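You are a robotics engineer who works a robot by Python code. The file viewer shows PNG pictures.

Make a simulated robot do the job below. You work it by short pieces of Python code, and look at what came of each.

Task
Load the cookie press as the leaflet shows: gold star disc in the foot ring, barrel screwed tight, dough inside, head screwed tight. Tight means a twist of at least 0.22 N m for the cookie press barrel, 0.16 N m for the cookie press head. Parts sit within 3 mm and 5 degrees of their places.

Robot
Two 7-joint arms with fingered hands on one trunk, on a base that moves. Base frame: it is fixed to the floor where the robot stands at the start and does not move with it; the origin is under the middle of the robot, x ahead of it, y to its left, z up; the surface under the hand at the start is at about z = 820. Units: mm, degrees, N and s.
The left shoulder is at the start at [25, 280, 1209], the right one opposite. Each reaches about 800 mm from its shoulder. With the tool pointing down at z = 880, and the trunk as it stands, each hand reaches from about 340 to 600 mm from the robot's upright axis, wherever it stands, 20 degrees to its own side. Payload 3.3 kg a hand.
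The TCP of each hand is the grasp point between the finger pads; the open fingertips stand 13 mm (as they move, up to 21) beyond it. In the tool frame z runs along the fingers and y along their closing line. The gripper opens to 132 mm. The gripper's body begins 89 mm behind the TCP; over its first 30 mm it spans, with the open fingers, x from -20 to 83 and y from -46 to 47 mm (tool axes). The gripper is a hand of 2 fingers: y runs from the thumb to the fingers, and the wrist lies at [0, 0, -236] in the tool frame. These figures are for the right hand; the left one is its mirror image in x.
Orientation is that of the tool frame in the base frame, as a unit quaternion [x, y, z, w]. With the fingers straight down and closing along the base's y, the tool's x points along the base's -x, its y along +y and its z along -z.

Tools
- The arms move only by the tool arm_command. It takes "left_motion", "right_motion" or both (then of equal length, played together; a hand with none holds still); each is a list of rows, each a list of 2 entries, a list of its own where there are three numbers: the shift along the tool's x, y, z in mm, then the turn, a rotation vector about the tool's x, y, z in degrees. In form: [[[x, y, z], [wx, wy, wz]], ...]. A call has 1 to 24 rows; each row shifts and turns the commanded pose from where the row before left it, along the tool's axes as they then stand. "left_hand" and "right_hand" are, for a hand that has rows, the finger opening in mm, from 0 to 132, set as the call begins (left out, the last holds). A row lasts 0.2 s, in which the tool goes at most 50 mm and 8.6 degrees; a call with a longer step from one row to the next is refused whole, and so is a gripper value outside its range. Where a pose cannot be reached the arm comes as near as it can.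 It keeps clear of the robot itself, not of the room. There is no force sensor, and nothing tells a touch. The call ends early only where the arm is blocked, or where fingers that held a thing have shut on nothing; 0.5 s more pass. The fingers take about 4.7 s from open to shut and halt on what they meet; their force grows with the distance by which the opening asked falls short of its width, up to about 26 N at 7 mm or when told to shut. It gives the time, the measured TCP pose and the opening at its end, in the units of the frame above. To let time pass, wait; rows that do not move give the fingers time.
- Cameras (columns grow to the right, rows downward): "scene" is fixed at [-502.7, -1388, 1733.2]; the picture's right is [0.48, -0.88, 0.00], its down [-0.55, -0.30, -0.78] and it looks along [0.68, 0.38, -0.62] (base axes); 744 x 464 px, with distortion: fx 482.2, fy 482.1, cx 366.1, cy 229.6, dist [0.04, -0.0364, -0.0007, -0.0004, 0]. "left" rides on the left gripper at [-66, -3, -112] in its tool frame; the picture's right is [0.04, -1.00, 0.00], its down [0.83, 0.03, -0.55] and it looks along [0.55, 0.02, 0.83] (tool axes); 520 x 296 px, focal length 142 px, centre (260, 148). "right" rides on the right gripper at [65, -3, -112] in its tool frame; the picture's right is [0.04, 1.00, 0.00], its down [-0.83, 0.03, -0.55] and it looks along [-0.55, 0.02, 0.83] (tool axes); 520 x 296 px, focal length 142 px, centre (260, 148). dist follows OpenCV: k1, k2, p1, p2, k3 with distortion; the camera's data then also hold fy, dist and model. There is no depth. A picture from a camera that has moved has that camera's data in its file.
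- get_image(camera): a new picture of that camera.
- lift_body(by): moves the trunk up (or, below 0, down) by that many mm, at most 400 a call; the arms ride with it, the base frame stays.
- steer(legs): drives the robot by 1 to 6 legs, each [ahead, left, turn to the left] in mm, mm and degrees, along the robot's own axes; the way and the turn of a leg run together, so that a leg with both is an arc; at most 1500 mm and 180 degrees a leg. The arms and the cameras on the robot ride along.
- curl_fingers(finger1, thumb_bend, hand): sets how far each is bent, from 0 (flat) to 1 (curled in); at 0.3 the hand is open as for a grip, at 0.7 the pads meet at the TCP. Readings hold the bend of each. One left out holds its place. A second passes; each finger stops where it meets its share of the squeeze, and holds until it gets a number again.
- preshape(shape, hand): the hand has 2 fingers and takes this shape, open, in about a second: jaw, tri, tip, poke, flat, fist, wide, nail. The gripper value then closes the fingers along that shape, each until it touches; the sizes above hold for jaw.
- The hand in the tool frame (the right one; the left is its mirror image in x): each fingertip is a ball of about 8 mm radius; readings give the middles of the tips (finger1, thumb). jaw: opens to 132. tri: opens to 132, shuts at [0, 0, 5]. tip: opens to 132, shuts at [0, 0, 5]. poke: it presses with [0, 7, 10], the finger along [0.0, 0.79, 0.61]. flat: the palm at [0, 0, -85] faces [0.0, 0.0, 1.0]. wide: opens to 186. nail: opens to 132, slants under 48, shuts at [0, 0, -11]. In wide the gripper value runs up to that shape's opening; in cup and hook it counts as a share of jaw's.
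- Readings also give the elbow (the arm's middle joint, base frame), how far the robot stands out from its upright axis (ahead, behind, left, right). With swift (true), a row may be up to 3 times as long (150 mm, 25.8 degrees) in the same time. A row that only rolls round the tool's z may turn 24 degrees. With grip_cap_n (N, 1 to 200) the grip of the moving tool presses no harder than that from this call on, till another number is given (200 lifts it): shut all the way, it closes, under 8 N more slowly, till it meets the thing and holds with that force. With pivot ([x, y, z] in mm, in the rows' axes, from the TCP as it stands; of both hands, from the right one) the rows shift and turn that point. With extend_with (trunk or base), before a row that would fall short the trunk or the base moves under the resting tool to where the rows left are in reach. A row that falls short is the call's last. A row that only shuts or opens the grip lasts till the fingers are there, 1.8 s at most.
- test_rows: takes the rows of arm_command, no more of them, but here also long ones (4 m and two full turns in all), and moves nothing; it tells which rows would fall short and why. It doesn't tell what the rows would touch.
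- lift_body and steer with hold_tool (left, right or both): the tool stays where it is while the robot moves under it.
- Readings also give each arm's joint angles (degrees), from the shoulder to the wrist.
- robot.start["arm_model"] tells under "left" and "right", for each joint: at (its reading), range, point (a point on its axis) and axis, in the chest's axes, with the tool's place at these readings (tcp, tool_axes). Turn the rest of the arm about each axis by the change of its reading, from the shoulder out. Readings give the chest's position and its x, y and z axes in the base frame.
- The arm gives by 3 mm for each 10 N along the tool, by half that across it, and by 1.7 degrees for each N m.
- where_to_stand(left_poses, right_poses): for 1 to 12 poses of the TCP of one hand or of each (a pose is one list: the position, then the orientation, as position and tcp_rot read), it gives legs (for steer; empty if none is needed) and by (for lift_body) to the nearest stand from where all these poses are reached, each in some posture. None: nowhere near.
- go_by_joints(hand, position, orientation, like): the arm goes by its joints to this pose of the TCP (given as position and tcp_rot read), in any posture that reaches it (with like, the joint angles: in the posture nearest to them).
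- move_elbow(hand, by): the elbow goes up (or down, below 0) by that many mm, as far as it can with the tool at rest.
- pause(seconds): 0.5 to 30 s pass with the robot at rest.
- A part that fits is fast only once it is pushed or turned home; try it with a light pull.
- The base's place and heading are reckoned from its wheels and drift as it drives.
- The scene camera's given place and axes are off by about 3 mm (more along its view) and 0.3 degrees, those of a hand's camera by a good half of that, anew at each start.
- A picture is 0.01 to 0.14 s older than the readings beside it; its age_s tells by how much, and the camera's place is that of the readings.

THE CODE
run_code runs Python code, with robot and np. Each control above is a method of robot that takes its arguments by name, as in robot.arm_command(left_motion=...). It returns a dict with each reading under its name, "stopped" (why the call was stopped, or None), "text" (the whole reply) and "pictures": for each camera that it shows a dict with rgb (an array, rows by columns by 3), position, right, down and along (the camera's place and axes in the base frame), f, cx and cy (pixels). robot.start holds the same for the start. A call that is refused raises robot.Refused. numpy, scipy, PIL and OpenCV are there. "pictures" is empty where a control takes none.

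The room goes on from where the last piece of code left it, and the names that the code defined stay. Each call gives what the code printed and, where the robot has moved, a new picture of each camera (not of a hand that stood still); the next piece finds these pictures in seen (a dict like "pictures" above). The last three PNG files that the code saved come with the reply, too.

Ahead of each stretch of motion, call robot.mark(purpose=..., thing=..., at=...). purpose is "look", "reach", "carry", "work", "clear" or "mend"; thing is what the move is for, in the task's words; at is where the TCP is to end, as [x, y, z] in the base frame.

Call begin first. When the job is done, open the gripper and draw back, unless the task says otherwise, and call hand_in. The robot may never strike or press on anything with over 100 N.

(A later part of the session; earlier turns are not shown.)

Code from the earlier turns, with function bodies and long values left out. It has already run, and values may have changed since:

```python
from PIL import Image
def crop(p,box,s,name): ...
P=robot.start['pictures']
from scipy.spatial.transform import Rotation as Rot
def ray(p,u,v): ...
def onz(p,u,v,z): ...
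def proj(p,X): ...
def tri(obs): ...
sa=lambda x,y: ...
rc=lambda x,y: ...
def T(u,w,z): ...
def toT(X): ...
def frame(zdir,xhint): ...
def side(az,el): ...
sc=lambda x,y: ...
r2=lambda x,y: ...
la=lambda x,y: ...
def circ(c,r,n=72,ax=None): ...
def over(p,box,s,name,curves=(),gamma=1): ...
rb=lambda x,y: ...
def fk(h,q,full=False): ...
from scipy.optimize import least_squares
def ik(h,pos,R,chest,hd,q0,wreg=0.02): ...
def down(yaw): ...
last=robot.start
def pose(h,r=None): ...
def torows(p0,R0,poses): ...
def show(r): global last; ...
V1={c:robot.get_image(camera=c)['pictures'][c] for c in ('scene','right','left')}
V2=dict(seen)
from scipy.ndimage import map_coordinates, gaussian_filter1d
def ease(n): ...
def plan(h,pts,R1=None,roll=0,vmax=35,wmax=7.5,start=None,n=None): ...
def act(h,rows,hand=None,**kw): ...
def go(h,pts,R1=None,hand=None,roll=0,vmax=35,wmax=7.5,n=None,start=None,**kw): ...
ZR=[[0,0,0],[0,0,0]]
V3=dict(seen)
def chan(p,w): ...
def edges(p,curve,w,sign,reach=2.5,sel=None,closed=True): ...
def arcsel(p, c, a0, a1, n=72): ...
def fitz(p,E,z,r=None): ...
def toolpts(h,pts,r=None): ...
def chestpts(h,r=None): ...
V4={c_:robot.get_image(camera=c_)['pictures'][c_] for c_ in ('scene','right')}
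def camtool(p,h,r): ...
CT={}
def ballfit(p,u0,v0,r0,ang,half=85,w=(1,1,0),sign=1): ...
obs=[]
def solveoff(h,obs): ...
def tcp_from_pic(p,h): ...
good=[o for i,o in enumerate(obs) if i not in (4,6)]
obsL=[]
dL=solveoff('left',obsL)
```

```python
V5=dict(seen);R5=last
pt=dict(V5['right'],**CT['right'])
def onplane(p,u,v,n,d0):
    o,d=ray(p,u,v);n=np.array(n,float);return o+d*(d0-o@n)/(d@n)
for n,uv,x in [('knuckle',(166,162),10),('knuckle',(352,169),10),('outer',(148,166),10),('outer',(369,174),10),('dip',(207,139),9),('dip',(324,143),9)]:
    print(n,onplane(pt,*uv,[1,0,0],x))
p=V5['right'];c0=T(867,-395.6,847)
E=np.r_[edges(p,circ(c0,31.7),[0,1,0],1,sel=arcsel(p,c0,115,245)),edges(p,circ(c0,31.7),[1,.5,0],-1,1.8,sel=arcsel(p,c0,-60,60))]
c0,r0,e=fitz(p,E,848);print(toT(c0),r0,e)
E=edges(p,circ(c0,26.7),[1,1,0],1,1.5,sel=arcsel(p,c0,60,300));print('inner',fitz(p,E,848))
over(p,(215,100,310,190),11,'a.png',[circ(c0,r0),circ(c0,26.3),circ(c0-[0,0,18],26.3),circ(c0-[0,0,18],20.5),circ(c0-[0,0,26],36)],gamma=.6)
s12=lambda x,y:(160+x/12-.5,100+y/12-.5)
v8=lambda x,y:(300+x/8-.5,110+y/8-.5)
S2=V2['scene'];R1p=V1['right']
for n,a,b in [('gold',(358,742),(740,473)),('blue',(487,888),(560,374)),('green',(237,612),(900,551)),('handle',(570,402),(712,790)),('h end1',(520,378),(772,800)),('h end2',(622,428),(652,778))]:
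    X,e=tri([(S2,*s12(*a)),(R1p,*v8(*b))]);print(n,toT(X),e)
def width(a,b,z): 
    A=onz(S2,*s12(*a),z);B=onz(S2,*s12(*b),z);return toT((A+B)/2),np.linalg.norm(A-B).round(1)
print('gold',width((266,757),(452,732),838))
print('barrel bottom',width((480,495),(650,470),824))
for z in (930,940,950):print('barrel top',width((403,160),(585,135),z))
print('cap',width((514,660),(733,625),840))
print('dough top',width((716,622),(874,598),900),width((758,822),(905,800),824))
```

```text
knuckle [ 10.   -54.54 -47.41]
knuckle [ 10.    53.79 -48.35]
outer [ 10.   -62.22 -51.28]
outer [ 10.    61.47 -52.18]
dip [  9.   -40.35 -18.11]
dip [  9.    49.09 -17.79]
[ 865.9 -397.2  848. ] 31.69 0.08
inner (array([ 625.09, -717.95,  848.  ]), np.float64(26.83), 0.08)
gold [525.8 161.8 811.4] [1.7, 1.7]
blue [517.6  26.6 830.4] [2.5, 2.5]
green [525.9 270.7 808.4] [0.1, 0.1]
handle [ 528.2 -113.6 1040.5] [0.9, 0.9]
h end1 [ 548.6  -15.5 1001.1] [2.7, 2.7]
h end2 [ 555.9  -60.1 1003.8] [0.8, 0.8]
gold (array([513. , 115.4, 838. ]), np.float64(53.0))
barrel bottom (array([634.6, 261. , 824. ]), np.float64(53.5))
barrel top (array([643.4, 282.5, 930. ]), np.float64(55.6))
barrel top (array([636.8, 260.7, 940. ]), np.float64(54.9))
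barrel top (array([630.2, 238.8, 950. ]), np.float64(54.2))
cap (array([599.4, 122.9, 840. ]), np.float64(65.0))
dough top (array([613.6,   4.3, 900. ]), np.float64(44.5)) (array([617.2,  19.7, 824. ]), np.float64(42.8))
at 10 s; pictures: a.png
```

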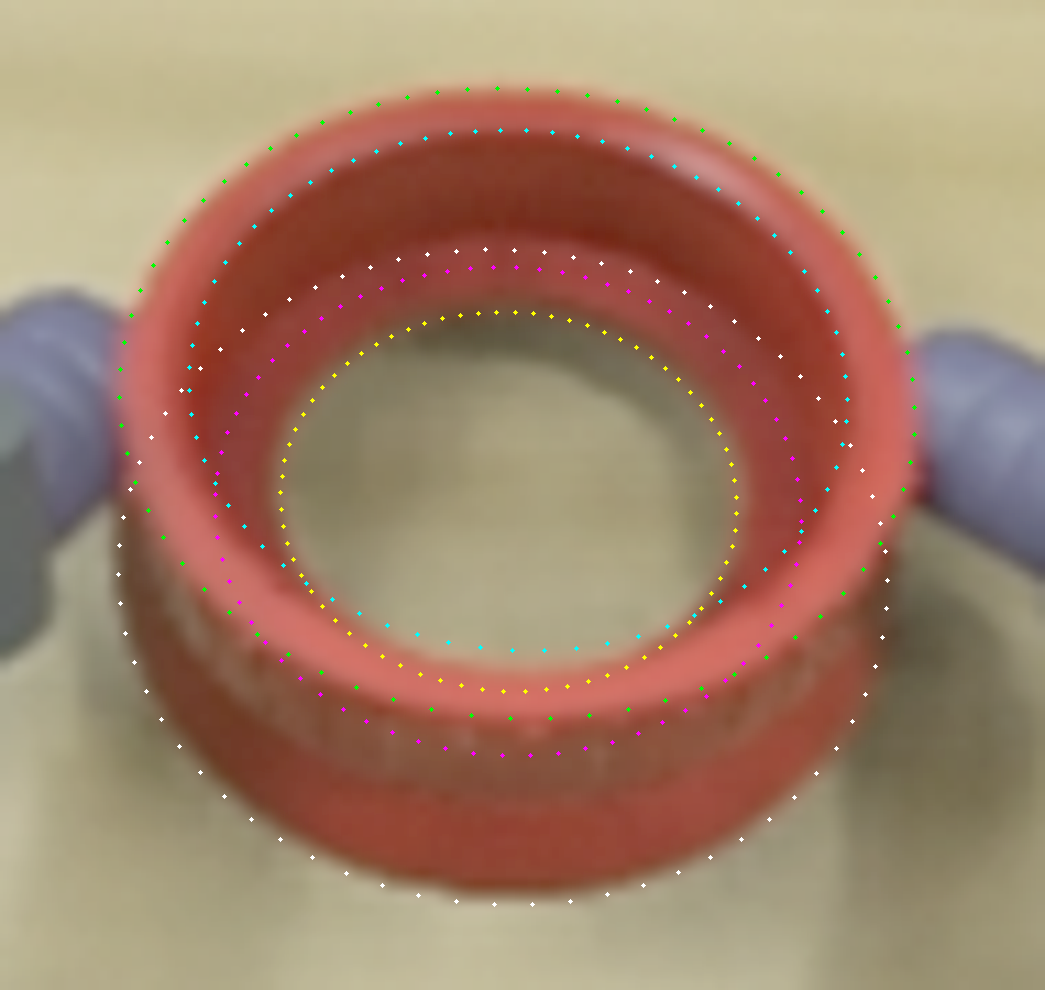

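```python
np.set_printoptions(precision=1)
SITE=(510,-145)
def chest_at(u0,w0,hd,z=1208): return T(u0,w0,z)+Rot.from_euler('z',hd,degrees=True).apply([9,-3.5,0])
tests=[('disc',T(523,122,842)),('site',T(*SITE,860)),('barrel',T(643,264,930)),('barrel up',T(640,260,990)),('site mid',T(*SITE,950)),('dough',T(622,22,885)),('dough up',T(600,0,1020)),('head',T(606,126,930)),('site hi',T(*SITE,1080))]
for st in [(70,-160,-35),(60,-140,-42),(80,-130,-32)]:
    ch=chest_at(*st);q=np.array(last['left_joint angles']);print('--',st)
    for n,p_ in tests:
        q,e,pts=ik('left',p_,down(60),ch,st[2],q);print(n,q,round(e,1),toT(pts[3]))
    q,e,pts=ik('right',T(*SITE,841),side(30,24),ch,st[2],np.array(last['right_joint angles']));print('R',q,round(e,1),toT(pts[3]))
rows=plan('right',[T(850,-390,880),T(700,-300,905),T(SITE[0]-4,SITE[1]-3,875)],side(30,24),vmax=40);print(len(rows))
print(robot.test_rows(right_motion=rows)['text'])
```

```text
-- (70, -160, -35)
disc [  99.8   45.7 -122.    95.8  -64.6    4.4  -60.1] 0.0 [ 398.5  256.7 1231.3]
site [  95.3    0.5 -112.8   71.   -70.1   12.4  -37.6] 0.0 [ 428.4   32.  1225.2]
barrel [  99.8   29.2 -144.    25.9  -72.2   47.1 -108.7] 4.1 [ 428.2  186.2 1231. ]
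barrel up [ 108.    29.  -144.    27.9  -81.    46.1 -113.6] 7.6 [ 422.6  186.4 1268.5]
site mid [ 105.6    1.8 -106.8   73.9  -78.8   19.6  -37.6] 0.0 [ 421.7   39.2 1279.8]
dough [  99.7   15.2 -126.5   54.5  -66.8   27.   -67.5] 0.0 [ 437.5  109.9 1241. ]
dough up [ 116.5   13.5 -123.3   60.1  -80.7   35.3  -67.5] 0.0 [ 415.5  104.8 1323.9]
head [ 109.6   32.9 -128.    68.9  -70.6   24.8  -74.6] 0.0 [ 415.7  200.7 1278.5]
site hi [ 126.2   -3.4 -115.4   66.8  -81.    43.8  -43.9] 0.0 [ 374.7   23.  1370.2]
R [ 12.7   0.4 -56.7  90.6  11.  -33.6 100.4] 0.0 [ 125.4 -435.5  928.9]
-- (60, -140, -42)
disc [ 101.3   53.9 -123.2  102.7  -65.4    1.4  -55.2] 0.0 [ 417.3  271.3 1230.9]
site [  95.7    7.1 -112.7   76.7  -69.9   10.6  -32. ] 0.0 [ 450.1   39.  1227.5]
barrel [ 110.5   44.1 -144.    48.8  -68.6   36.4  -97.7] 0.0 [ 431.5  234.5 1264.7]
barrel up [ 116.6   41.3 -144.    44.2  -79.7   38.8 -105.3] 0.0 [ 429.   223.6 1291.3]
site mid [ 107.4    8.1 -109.5   80.5  -76.2   19.9  -30.5] 0.0 [ 441.5   46.7 1287.6]
dough [ 102.3   25.4 -126.2   66.   -65.9   22.4  -60.4] 0.0 [ 458.   135.3 1250.9]
dough up [ 119.1   23.1 -122.8   70.8  -80.2   31.7  -59.7] 0.0 [ 434.7  130.4 1330.4]
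head [ 113.4   42.8 -129.3   78.9  -70.9   20.9  -68.6] 0.0 [ 430.7  225.6 1283. ]
site hi [ 126.7    3.4 -115.    73.1  -81.    41.4  -37.7] 0.0 [ 396.2   37.1 1374. ]
R [ 17.3  -2.2 -55.7  84.1   1.  -30.8 104.3] 0.0 [ 106.4 -414.4  937.5]
-- (80, -130, -32)
disc [  98.2   37.2 -119.9   94.3  -64.9    4.8  -55.9] 0.0 [ 407.5  265.3 1230.1]
site [  95.   -10.9 -115.4   59.6  -69.5   17.4  -39.8] 0.0 [ 410.4   26.  1221.7]
barrel [ 100.    22.9 -144.    27.8  -71.4   47.9 -103.6] 1.0 [ 427.7  203.3 1234.2]
barrel up [ 107.7   22.5 -144.    29.4  -80.    48.1 -108.6] 4.3 [ 422.2  202.1 1270.9]
site mid [ 105.    -9.5 -107.6   61.5  -79.5   22.6  -41.5] 0.0 [ 405.3   32.4 1274.2]
dough [  98.1    5.  -127.7   46.4  -67.3   30.9  -67.3] 0.0 [ 431.8  106.8 1233.3]
dough up [ 114.9    3.1 -124.6   51.8  -80.6   39.7  -68.1] 0.0 [ 410.4   99.6 1317.8]
head [ 108.1   25.1 -126.3   67.   -70.1   26.   -71.1] 0.0 [ 418.8  209.7 1278.2]
site hi [ 125.9  -16.1 -120.1   53.2  -81.    51.3  -48.6] 0.0 [ 355.6    9.5 1358. ]
R [  8.6   7.4 -53.2  99.1  10.7 -34.8 100.6] 0.0 [ 125.8 -435.7  923.7]
16
every row is in reach
right fingertips at the last pose, as now bent (base frame): [[409.0, -381.0, 876.0], [400.0, -307.0, 877.0]]
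at 10 s; pictures: scene
```

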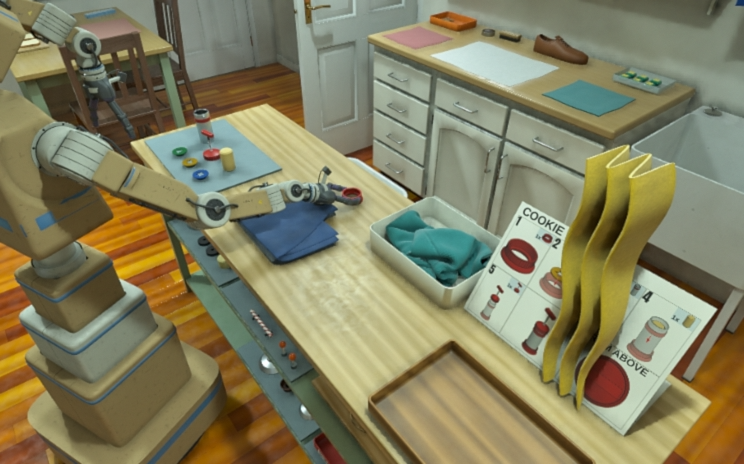

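```python
robot.mark(purpose='carry',thing='foot ring',at=list(T(SITE[0]-4,SITE[1]-3,841)))
act('right',rows)
V6={c_:last['pictures'].get(c_) or robot.get_image(camera=c_)['pictures'][c_] for c_ in ('scene','right')}
print(list(last['pictures']))
if last['stopped'] is None and last['right_opening']>55:
    bx,by,bh=last['robot x, y, heading'];tg=T(60,-135,0);d=tg[:2]-[bx,by]
    d=Rot.from_euler('z',-(bh-21),degrees=True).apply([d[0],d[1],0])/np.sinc(21/180)
    print(d)
    show(robot.steer(legs=[[float(d[0]),float(d[1]),-42.0]],hold_tool='right'))
```

```text
t 13.8 stopped stopped in row 16 (right hand): the held thing left the tool; the commanded pose is now the measured one
left [ 256.8 -156.1 1099.5] T [ 298.3  -36.6 1099.5] z [-0.002  0.002 -1.   ] yaw 24.41 open 131.7 q [134.2, -9.1, -93.0, 90.7, -78.1, 42.2, -76.8]
right [ 400.1 -346.4  878.5] T [ 507.2 -151.1  878.5] z [ 0.9072  0.0909 -0.4108] yaw -150.95 open 25.7 q [-11.3, 13.8, -34.2, 126.1, 35.7, -41.4, 82.7]
base [-26.7, -151.3, -0.0] chest [-19.9, -153.8, 1209.0]
[]
at 15 s; pictures: scene, right
```

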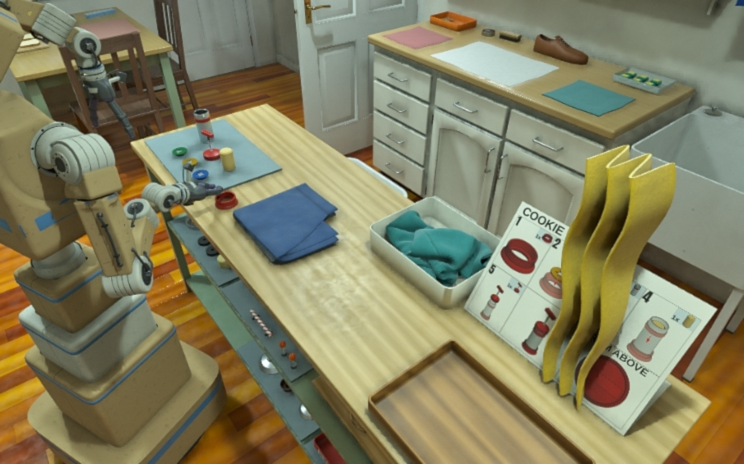

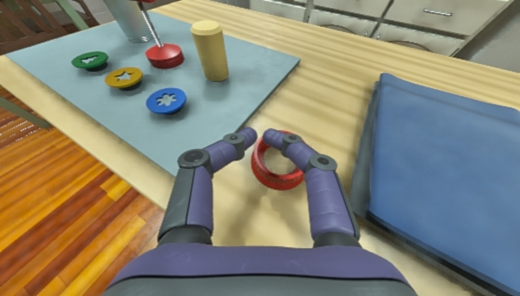

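```python
V6=dict(seen)
p=V6['right']
c0=onz(p,279,157,848);print(toT(c0))
E=np.r_[edges(p,circ(c0,31.7),[0,1,0],1,3,sel=arcsel(p,c0,240,285)|arcsel(p,c0,120,160)),edges(p,circ(c0,31.7),[1,.5,0],-1,2.5,sel=arcsel(p,c0,-60,30))]
c6,r0,e=fitz(p,E,848,31.7);print(toT(c6),r0,e)
over(p,(230,110,330,200),10,'a.png',[circ(c6,31.7),circ(c6,26.8),circ(c6-[0,0,25],35.5)],gamma=.7)
crop(p,(60,0,250,125),6,'b.png')
over(V6['scene'],(170,150,260,220),11,'c.png',[circ(c6-[9,1,1],31.7)])
```

```text
[ 519.4 -169.8  848. ]
[ 518.2 -171.9  848. ] 31.7 0.49
at 15 s; pictures: a.png, b.png, c.png
```

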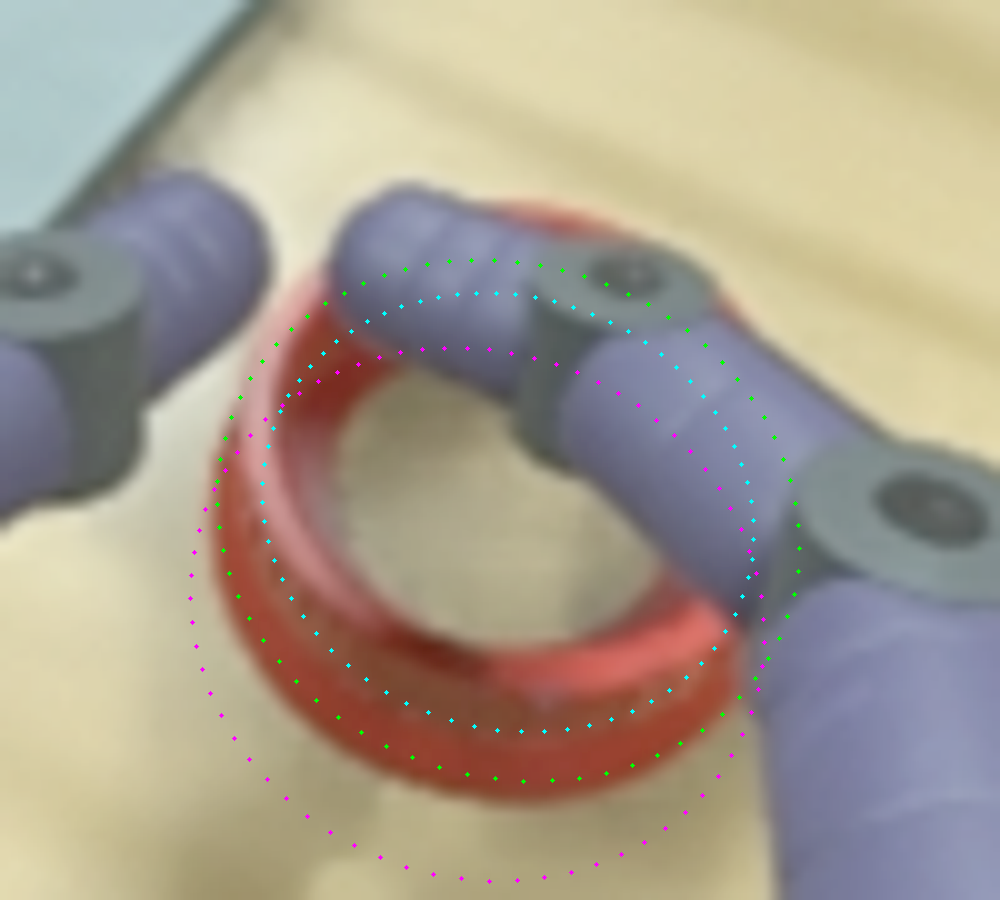

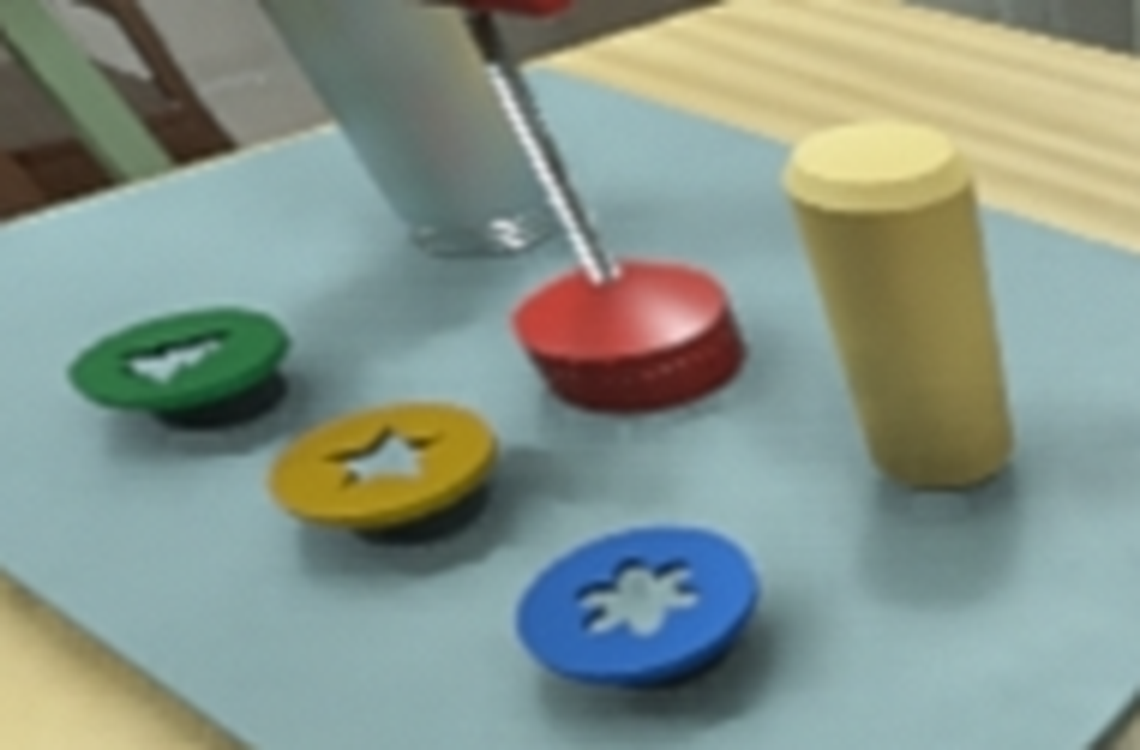

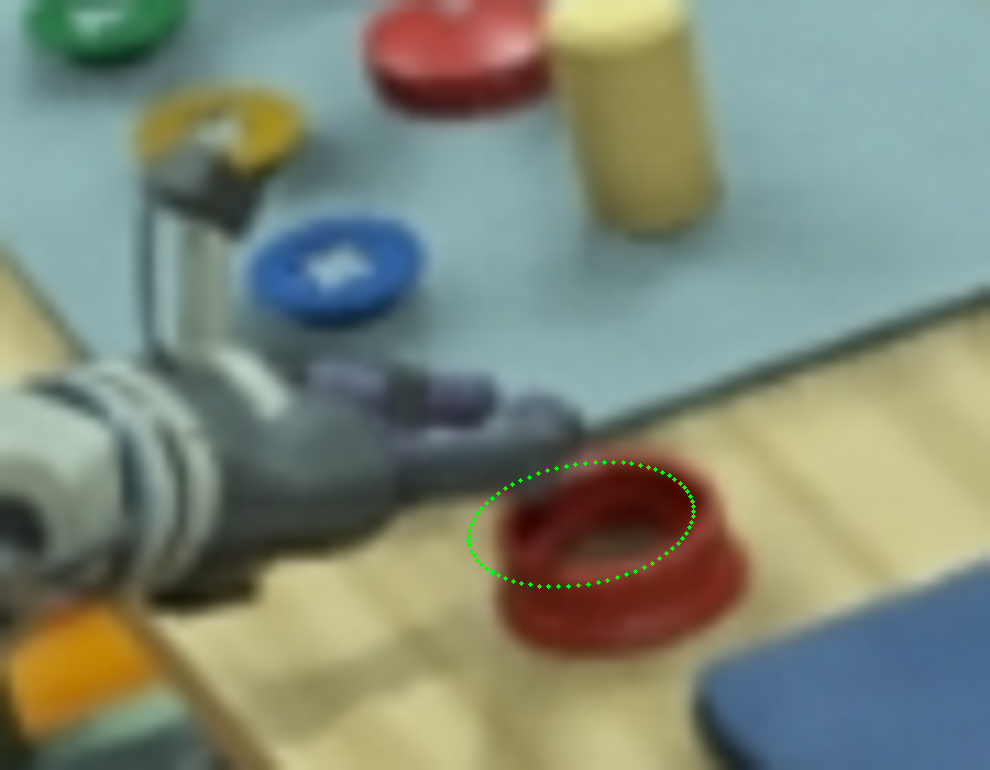

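```python
bx,by,bh=last['robot x, y, heading'];tg=T(62,-142,0);d=tg[:2]-[bx,by]
d=Rot.from_euler('z',-(bh-21.5),degrees=True).apply([d[0],d[1],0])/np.sinc(21.5/180)
print(d)
robot.mark(purpose='reach',thing='gold star disc',at=list(T(523,122,842)))
show(robot.steer(legs=[[float(d[0]),float(d[1]),-43.0]],hold_tool='right'))
def snap():
    return {c_:robot.get_image(camera=c_)['pictures'][c_] for c_ in ('scene','right','left')}
V7=snap()
```

```text
[25.   5.8  0. ]
t 21.1 stopped None
left [ 201.4 -354.5 1098.4] T [ 329.4 -240.2 1098.4] z [ 0.0015  0.0037 -1.    ] yaw -19.03 open 131.7 q [134.2, -9.0, -92.8, 90.9, -78.1, 42.1, -76.6]
right [ 397.7 -349.3  879.3] T [ 506.2 -154.7  879.3] z [ 0.9067  0.0843 -0.4134] yaw -151.36 open 0.0 q [14.3, -5.5, -47.8, 93.2, -4.2, -40.1, 98.1]
base [-1.8, -155.9, -43.3] chest [2.1, -162.2, 1208.5]
at 21 s; pictures: scene, right, left
```

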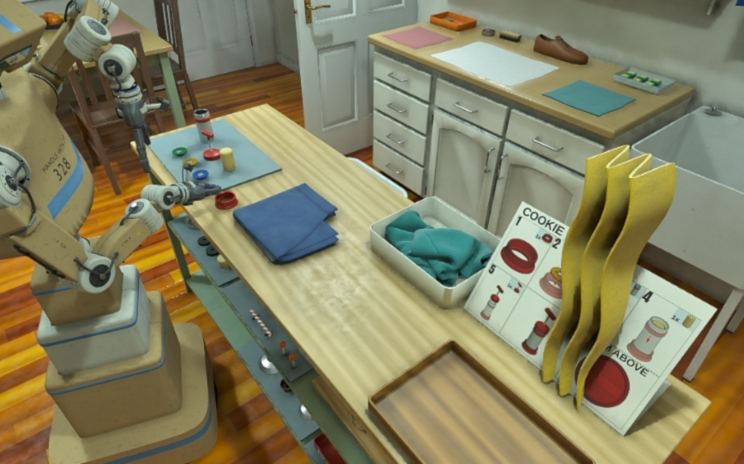

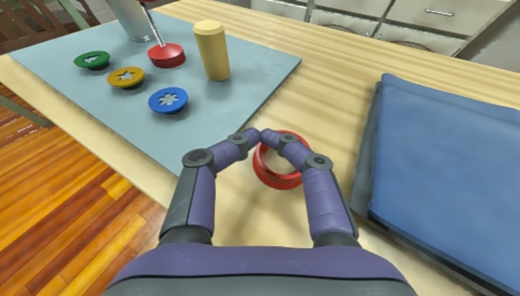

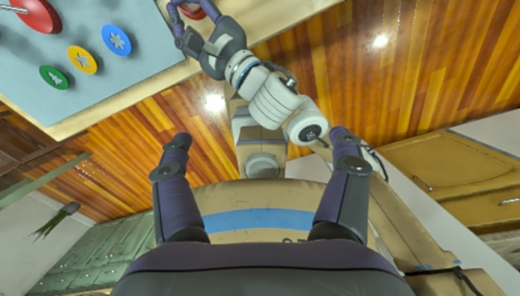

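```python
CT['left']['position']=CT['left']['position']+dL
GIV={'right':np.array([65.3,-2.9,-110.3]),'left':np.array([-65.8,-2.2,-110.6])}
def fix(p,h):
    Mc=np.c_[CT[h]['right'],CT[h]['down'],CT[h]['along']];Mb=np.c_[p['right'],p['down'],p['along']]
    R=Rot.from_matrix(Mb@Mc.T);tcp=p['position']-R.apply(GIV[h])
    return dict(p,position=tcp+R.apply(CT[h]['position']),tcp=tcp,R=R)
pr=fix(V7['right'],'right');pl=fix(V7['left'],'left')
print(toT(pr['tcp']),toT(pl['tcp']))
for n,a,b in [('gold',(126.5,76.5),(82,60)),('blue',(168,99.5),(116,40)),('green',(91.5,59.5),(54.5,78))]:
    X,e=tri([(pr,*a),(pl,*b)]);print(n,toT(X),e)
    if n=='gold':g0=X
for p in (pr,pl):
    E=edges(p,circ(onz(p,*proj(p,g0)[0],g0[2]),26),[-1,0,1],1,3)
    for z in (832,836,840):a=fitz(p,E,z);print(toT(a[0]),a[1:])
c0=onz(pr,281,153,848)
for i in range(2):
    E=np.r_[edges(pr,circ(c0,31.7),[0,1,0],1,2,sel=arcsel(pr,c0,150,180)),edges(pr,circ(c0,31.7),[1,.5,0],-1,2,sel=arcsel(pr,c0,-90,30))]
    c0,r0,e=fitz(pr,E,848,31.7);print('ring',toT(c0),r0,e)
ring=c0
over(pr,(230,110,330,200),10,'a.png',[circ(c0,31.7),circ(c0,26.8),circ(c0-[0,0,25],35.5)],gamma=.7)
for n,uv,z in [('cap',(166.5,51.5),841),('dough b',(218.5,74),824),('barrel b',(142,36),824)]:print(n,toT(onz(pr,*uv,z)))
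crop(pl,(0,0,260,120),5,'b.png')
```

```text
[ 505.8 -156.3  879.9] [ 328.5 -238.7 1100. ]
gold [525.7 116.  838.3] [0.3, 0.3]
blue [523.1  12.2 838.4] [0.3, 0.3]
green [524.  213.3 839.8] [0.2, 0.2]
[531.  133.1 832. ] (np.float64(30.17), 1.2)
[528.6 124.5 836. ] (np.float64(29.38), 1.17)
[526.2 116.  840. ] (np.float64(28.59), 1.15)
[527.7 121.8 832. ] (np.float64(27.63), 0.33)
[526.2 117.8 836. ] (np.float64(27.34), 0.32)
[524.8 113.7 840. ] (np.float64(27.05), 0.32)
ring [ 522.9 -173.6  848. ] 31.7 0.78
ring [ 523.8 -174.3  848. ] 31.7 0.9
cap [618.  124.6 841. ]
dough b [633.6  10.6 824. ]
barrel b [659.5 273.1 824. ]
at 21 s; pictures: a.png, b.png
```

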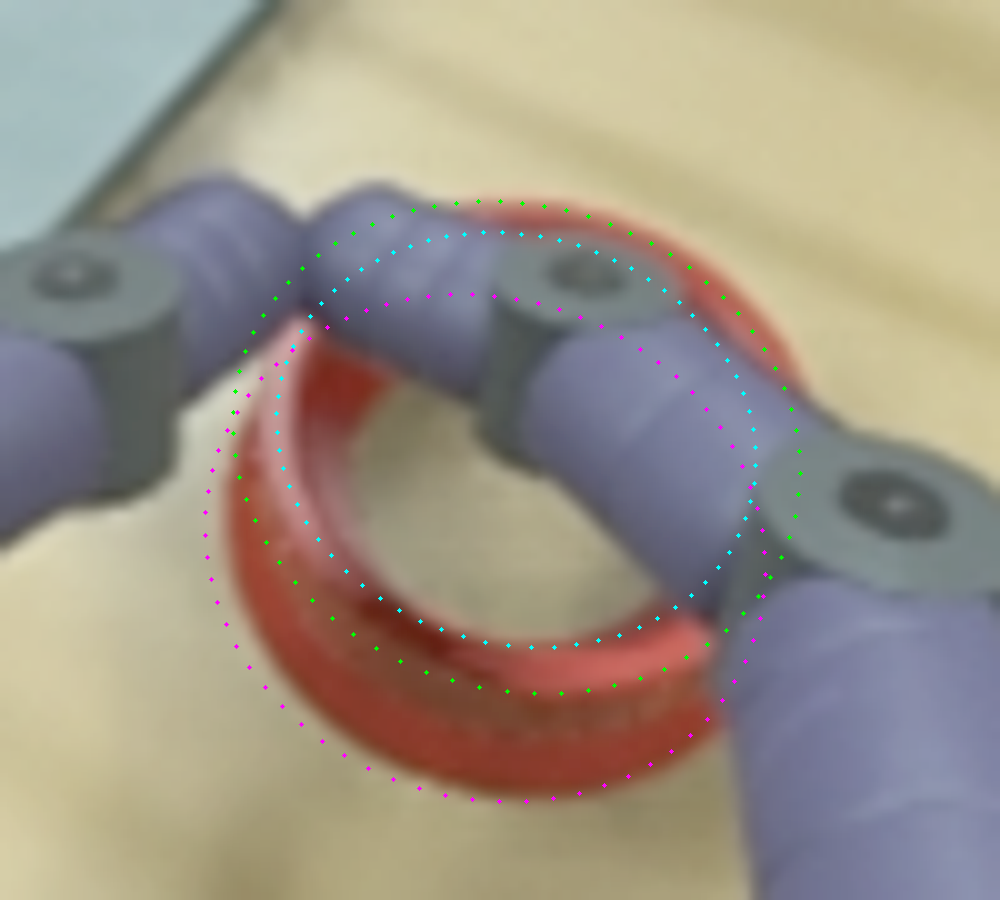

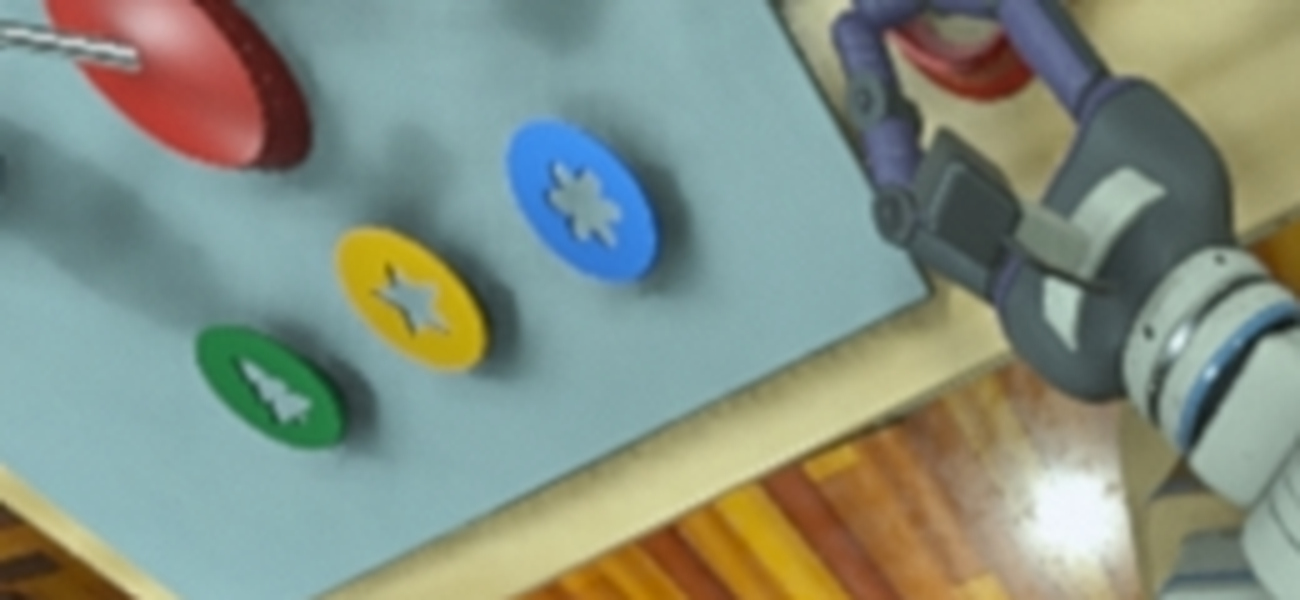

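```python
def both(lrows,rrows,lh=None,rh=None,**kw):
    n=max(len(lrows),len(rrows));a=dict(left_motion=lrows+[ZR]*(n-len(lrows)),right_motion=rrows+[ZR]*(n-len(rrows)))
    if lh is not None:a['left_hand']=lh
    if rh is not None:a['right_hand']=rh
    return show(robot.arm_command(**a,**kw))
RR=side(29,24)
rgrip=T(524,-175.5,839.5)-RR.apply([0,0,4.5])
lr=plan('left',[T(420,-70,1085),T(505,85,985),T(525.7,116,885)],down(-55),vmax=42,start=(pl['tcp'],pl['R']))
rr=plan('right',[rgrip+[0,0,24]],RR,n=len(lr),start=(pr['tcp'],pr['R']))
print(len(lr),robot.test_rows(left_motion=lr,right_motion=rr)['text'])
robot.mark(purpose='reach',thing='gold star disc',at=list(T(525.7,116,843)))
both(lr,rr,72,82)
V8=snap()
```

```text
15 every row is in reach
left fingertips at the last pose, as now bent (base frame): [[599.0, -97.0, 878.0], [453.0, -125.0, 879.0]]
right fingertips at the last pose, as now bent (base frame): [[408.0, -381.0, 862.0], [406.0, -368.0, 862.0]]
t 25.3 stopped None
left [ 527.7 -109.3  884.5] T [525.9 117.5 884.5] z [ 0.0031 -0.0026 -1.    ] yaw -55.15 open 72.8 q [116.1, 55.2, -131.0, 109.5, -66.3, 6.1, -165.5]
right [ 403.5 -375.8  864.1] T [ 522.4 -176.5  864.1] z [ 0.908   0.0748 -0.4121] yaw -150.84 open 83.0 q [15.7, -3.9, -44.5, 89.4, -7.8, -35.8, 99.6]
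base [-1.8, -155.9, -43.3] chest [4.5, -160.6, 1208.8]
at 25 s; pictures: scene, right, left
```

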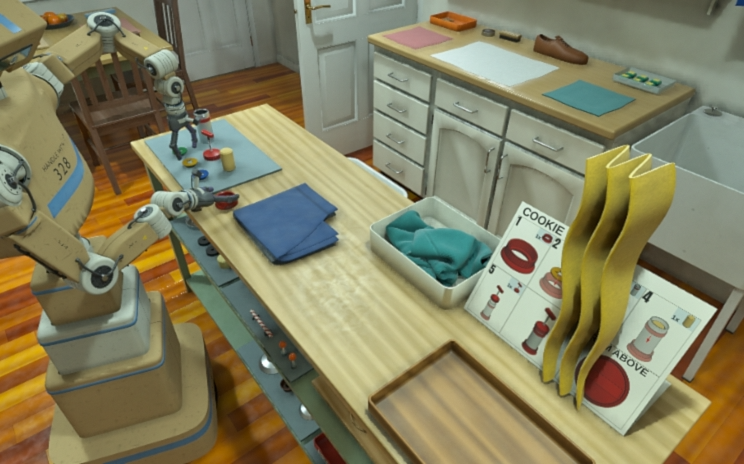

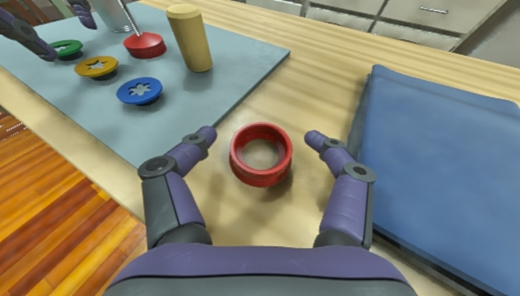

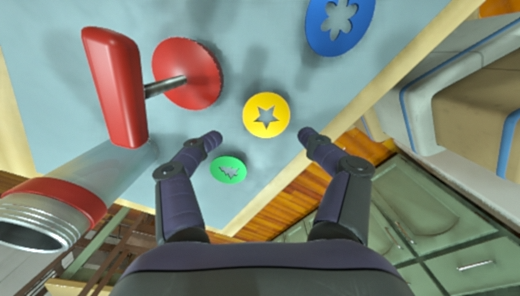

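```python
np.set_printoptions(precision=2)
pl8=fix(V8['left'],'left');pr8=fix(V8['right'],'right');print(toT(pl8['tcp']),toT(pr8['tcp']))
def fitdisc(p,z,g,r=None,sel=None):
    for i in range(2):
        E=edges(p,circ(g,26),[-1,0,1],1,3,sel=sel);a=fitz(p,E,z,r);g=a[0]
    return a,E
for z in (836,838,840,842):
    a,E=fitdisc(pl8,z,onz(pl8,266,115,z));print('disc',toT(a[0]),a[1:])
a,E=fitdisc(pl8,840,onz(pl8,266,115,840));g8=a[0]
E2=edges(pl8,circ(g8,26),[.3,.59,.11],-1,2);print('luma',fitz(pl8,E2,840))
b,E=fitdisc(pl,840,onz(pl,82,60,840))
X,e=tri([(pl8,*proj(pl8,g8)[0]),(pl,*proj(pl,b[0])[0])]);print('tri',toT(X),e)
X,e=tri([(pl8,*proj(pl8,g8)[0]),(pr8,97,65.3)]);print('tri',toT(X),e)
def fitring(p,c0,z=848,r=None):
    for i in range(2):
        E=np.r_[edges(p,circ(c0,31.7),[0,1,0],1,sel=arcsel(p,c0,115,245)),edges(p,circ(c0,31.7),[1,.5,0],-1,1.8,sel=arcsel(p,c0,-60,60))]
        a=fitz(p,E,z,r);c0=a[0]
    return a
for z in (845,847,849):
    a=fitring(pr8,onz(pr8,261,147,z),z);print('ring',toT(a[0]),a[1:])
print(last['left_fingertips'],last['right_fingertips'])
over(pl8,(190,80,340,170),7,'a.png',[circ(g8,26),pl8['tcp']+pl8['R'].apply(last['left_fingertips'])])
over(pr8,(0,0,180,110),6,'b.png',[circ(g8,26),pl8['tcp']+pl8['R'].apply(last['left_fingertips'])])
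crop(pl8,(0,10,240,270),4,'c.png')
```

```text
[525.3 118.8 886.2] [ 520.3 -176.3  863.7]
disc [520.8 111.7 836. ] (np.float64(28.53), 0.09)
disc [521.2 111.1 838. ] (np.float64(28.18), 0.1)
disc [521.7 110.5 840. ] (np.float64(27.83), 0.09)
disc [522.2 109.9 842. ] (np.float64(27.48), 0.09)
luma (array([ 520.89, -113.78,  840.  ]), np.float64(28.1), 0.08)
tri [523.  108.9 844.9] [0.2, 0.2]
tri [523.  109.3 843.4] [0.5, 0.5]
ring [ 526.4 -176.6  845. ] (np.float64(31.25), 0.43)
ring [ 524.9 -177.7  847. ] (np.float64(31.25), 0.38)
ring [ 523.2 -178.7  849. ] (np.float64(31.23), 0.38)
[[-0.1, 43.6, 5.6], [-0.5, -44.6, 4.5]] [[0.5, 49.5, 4.4], [-0.1, -49.8, 4.6]]
at 25 s; pictures: a.png, b.png, c.png
```

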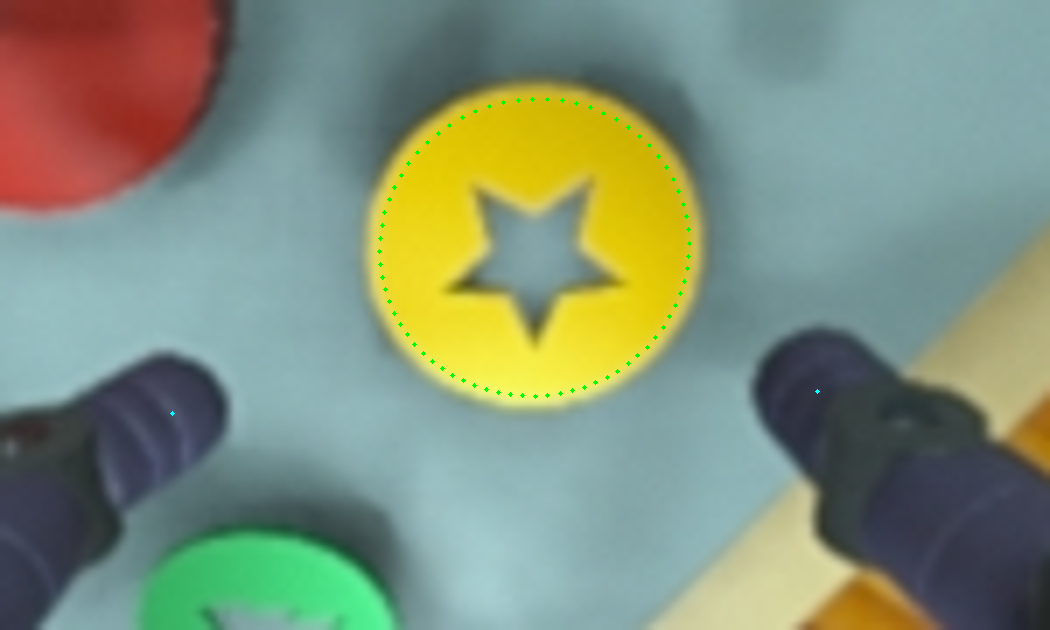

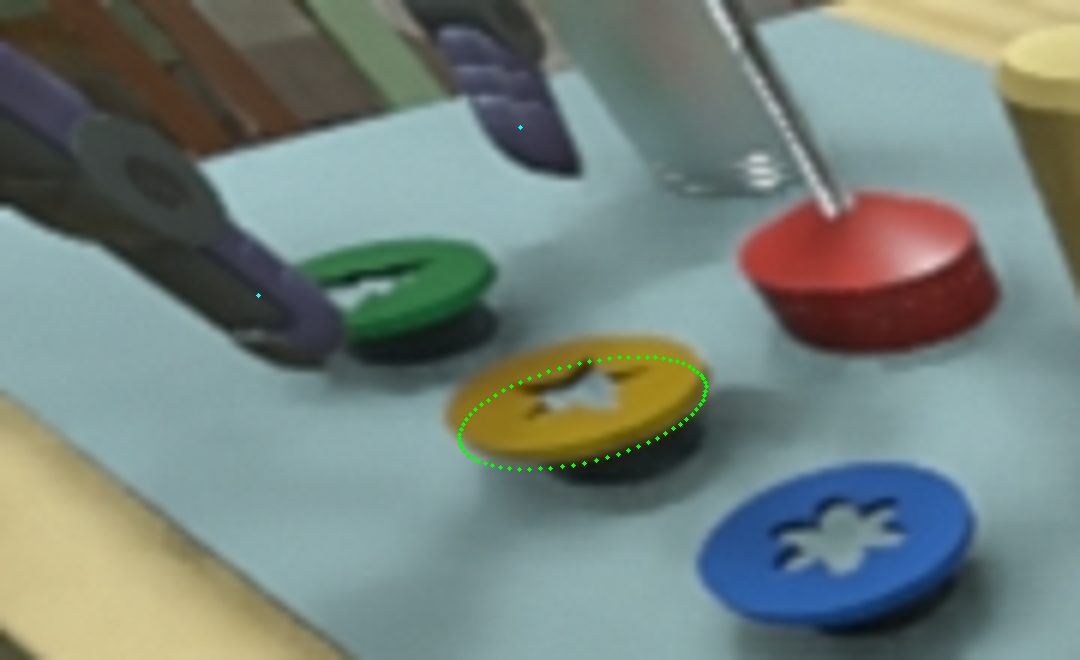

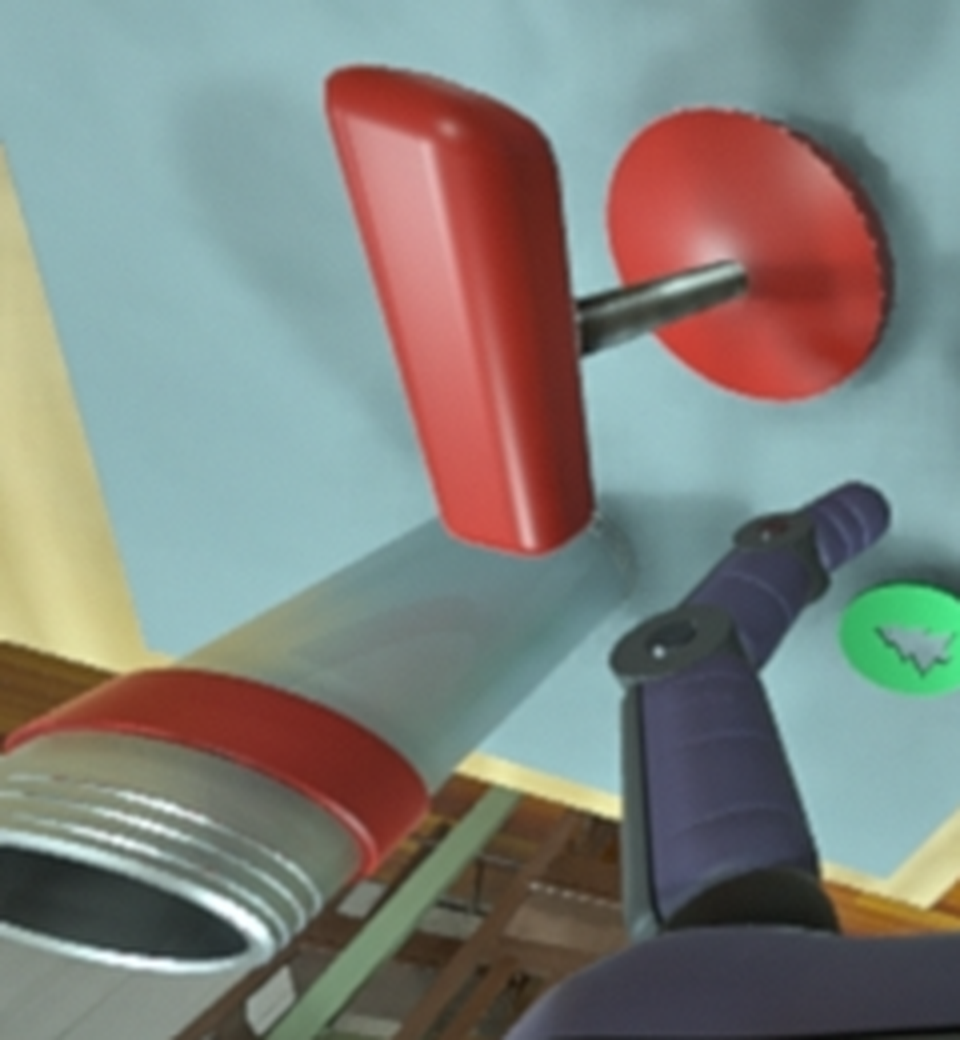

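```python
rgrip=T(524.9,-177.7,838.5)-RR.apply([0,0,4.5])
lr=plan('left',[T(523,109.2,850)],down(-55),n=5,start=(pl8['tcp'],pl8['R']))
rr=plan('right',[rgrip],RR,n=5,start=(pr8['tcp'],pr8['R']))
both(lr,rr,65,75)
def snap2():
    V=snap();V['left']=fix(V['left'],'left');V['right']=fix(V['right'],'right');V['r']=last
    print('pic tcp',toT(V['left']['tcp']),toT(V['right']['tcp']));return V
def intool(p,X): return p['R'].inv().apply(np.array(X)-p['tcp'])
def tips(V,h): return V[h]['tcp']+V[h]['R'].apply(V['r'][h+'_fingertips'])
V9=snap2();pl9=V9['left'];pr9=V9['right']
for z in (840,843,846):
    a,E=fitdisc(pl9,z,T(523,109.2,844));print('disc',toT(a[0]),a[1:],intool(pl9,a[0]))
for z in (845,847,849):
    a=fitring(pr9,T(524.9,-177.7,847),z);print('ring',toT(a[0]),a[1:],intool(pr9,a[0]))
print(last['left_fingertips'],last['right_fingertips'])
g9=fitdisc(pl9,844,T(523,109.2,844))[0][0]
over(pl9,(200,100,330,180),8,'a.png',[circ(g9,26),tips(V9,'left')])
over(pr9,(50,30,140,100),12,'b.png',[circ(g9,26),tips(V9,'left')],gamma=.7)
```

```text
t 26.8 stopped None
left [ 519.5 -117.8  848.2] T [522.  106.4 848.2] z [-0.0082 -0.0036 -1.    ] yaw -54.99 open 64.3 q [107.3, 53.3, -127.8, 106.8, -63.4, 2.4, -165.3]
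right [ 403.  -380.4  840.1] T [ 523.8 -180.9  840.1] z [ 0.9105  0.0728 -0.407 ] yaw -151.28 open 74.5 q [15.3, -3.7, -44.4, 84.8, -7.5, -30.5, 98.9]
base [-1.8, -155.9, -43.3] chest [5.8, -160.7, 1208.2]
pic tcp [521.8 106.6 849.2] [ 523.5 -181.5  840.5]
disc [520.5 112.1 840. ] (np.float64(28.28), 0.08) [5.31 2.12 9.17]
disc [521.4 110.6 843. ] (np.float64(27.59), 0.09) [3.55 1.99 6.17]
disc [522.3 109.1 846. ] (np.float64(26.91), 0.09) [1.81 1.85 3.17]
ring [ 527.8 -178.   845. ] (np.float64(31.08), 0.24) [ 6.3  -1.01  3.15]
ring [ 526.3 -178.9  847. ] (np.float64(30.58), 0.33) [ 7.44 -0.95  0.81]
ring [ 524.8 -180.1  849. ] (np.float64(30.21), 0.26) [ 8.5  -0.59 -1.72]
[[0.0, 40.0, 4.5], [-0.3, -41.3, 5.2]] [[0.0, 45.1, 5.5], [0.3, -46.4, 4.8]]
at 27 s; pictures: scene, right, left, a.png, b.png
```

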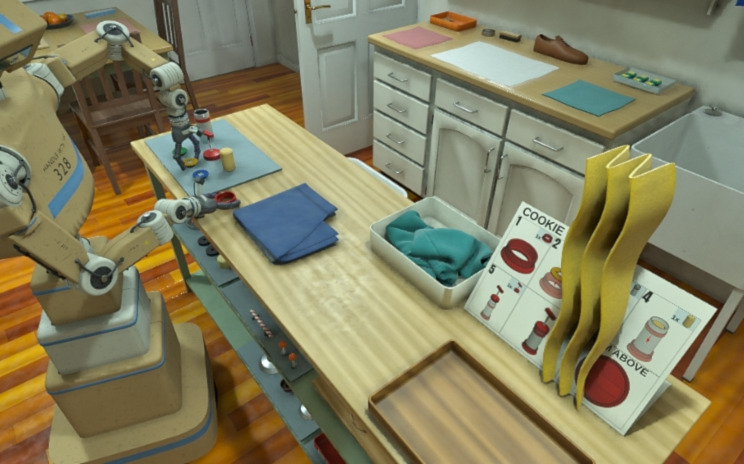

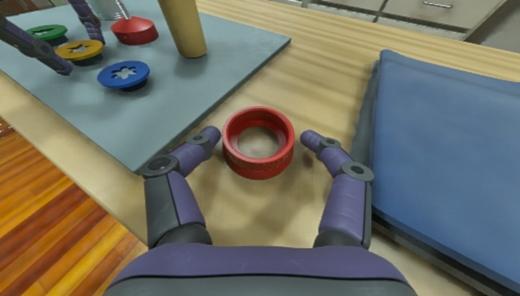

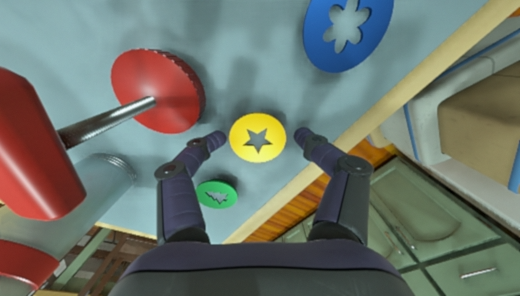

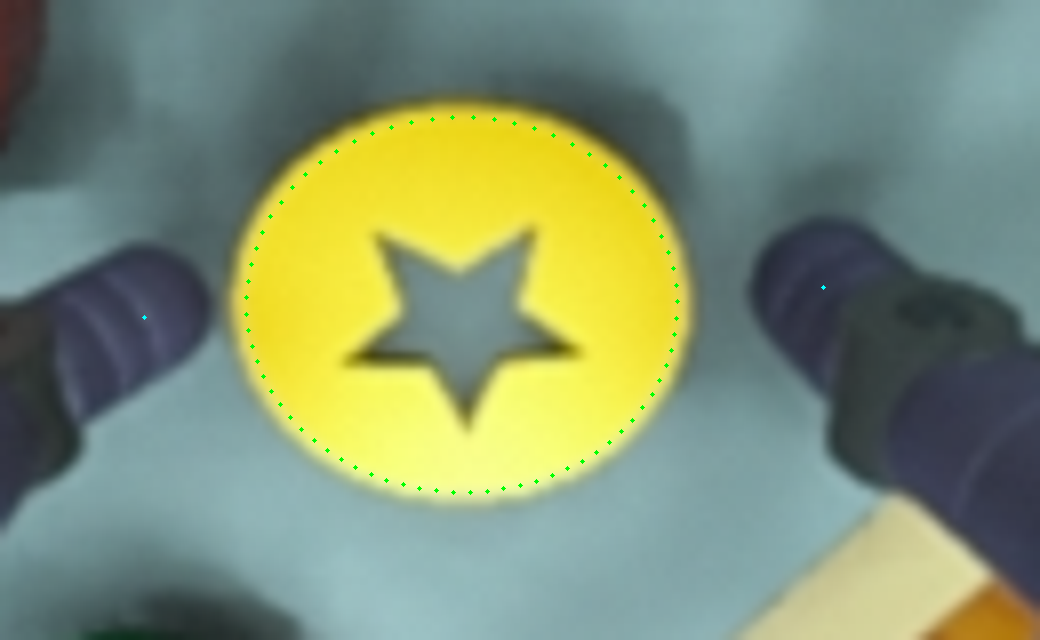

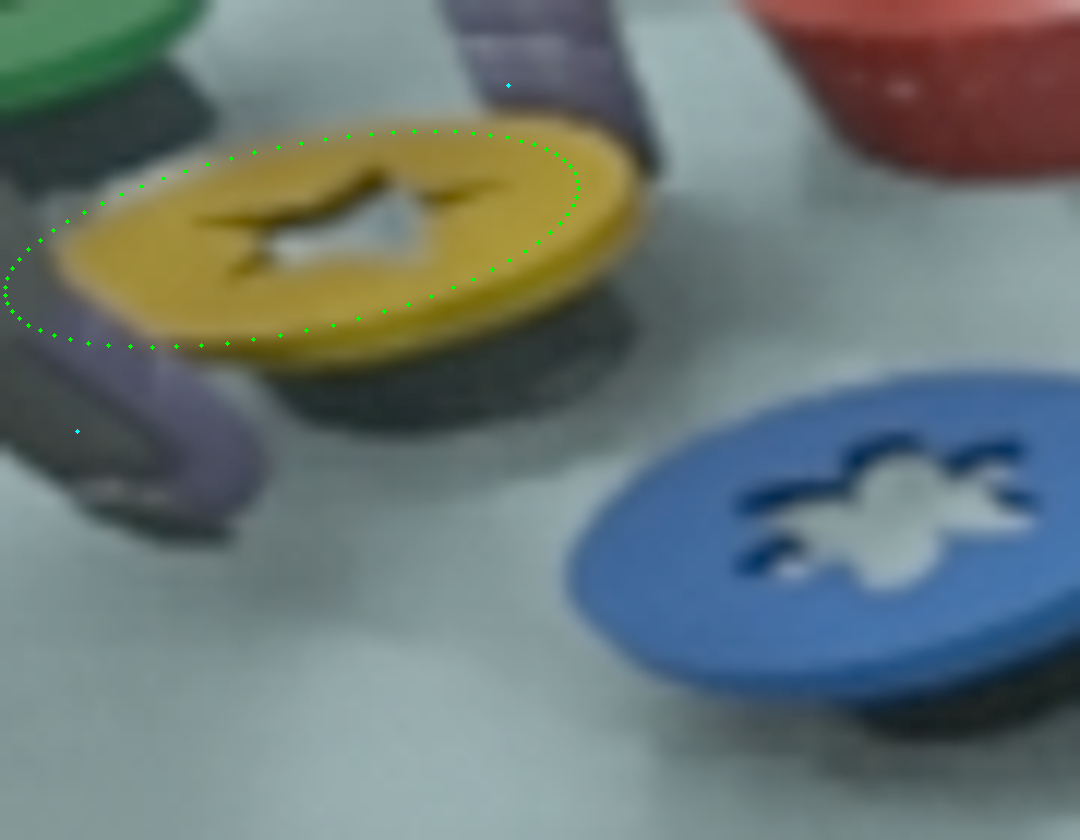

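```python
def sph(p,c,r=8): return circ(c,r,40,ax=np.array(c)-p['position'])
def aim(p,X,uv):
    d0=np.array(X)-p['position'];d1=ray(p,*uv)[1]
    return dict(p,position=np.array(X)-d1*(d0@d1))
ims=[]
for z in (844,848):
    a=fitdisc(pl9,z,T(523,109.2,844))[0];g=a[0]
    q=aim(pr9,g,(50+358/12-.5,30+222/12-.5))
    over(q,(50,30,120,82),12,'t.png',[circ(g,a[1]-.3),circ(g-[0,0,3],a[1]-.3)]+[sph(q,t) for t in tips(V9,'left')],gamma=.6);ims.append(np.array(Image.open('t.png')))
Image.fromarray(np.hstack(ims)).save('a.png')
import os;os.remove('t.png')
a=fitring(pr9,T(527,-178,845),845)
over(pr9,(195,90,325,190),8,'b.png',[circ(a[0],a[1]),circ(a[0],26.6)]+[sph(pr9,t) for t in tips(V9,'right')],gamma=.7)
```

```text
at 27 s; pictures: a.png, b.png
```

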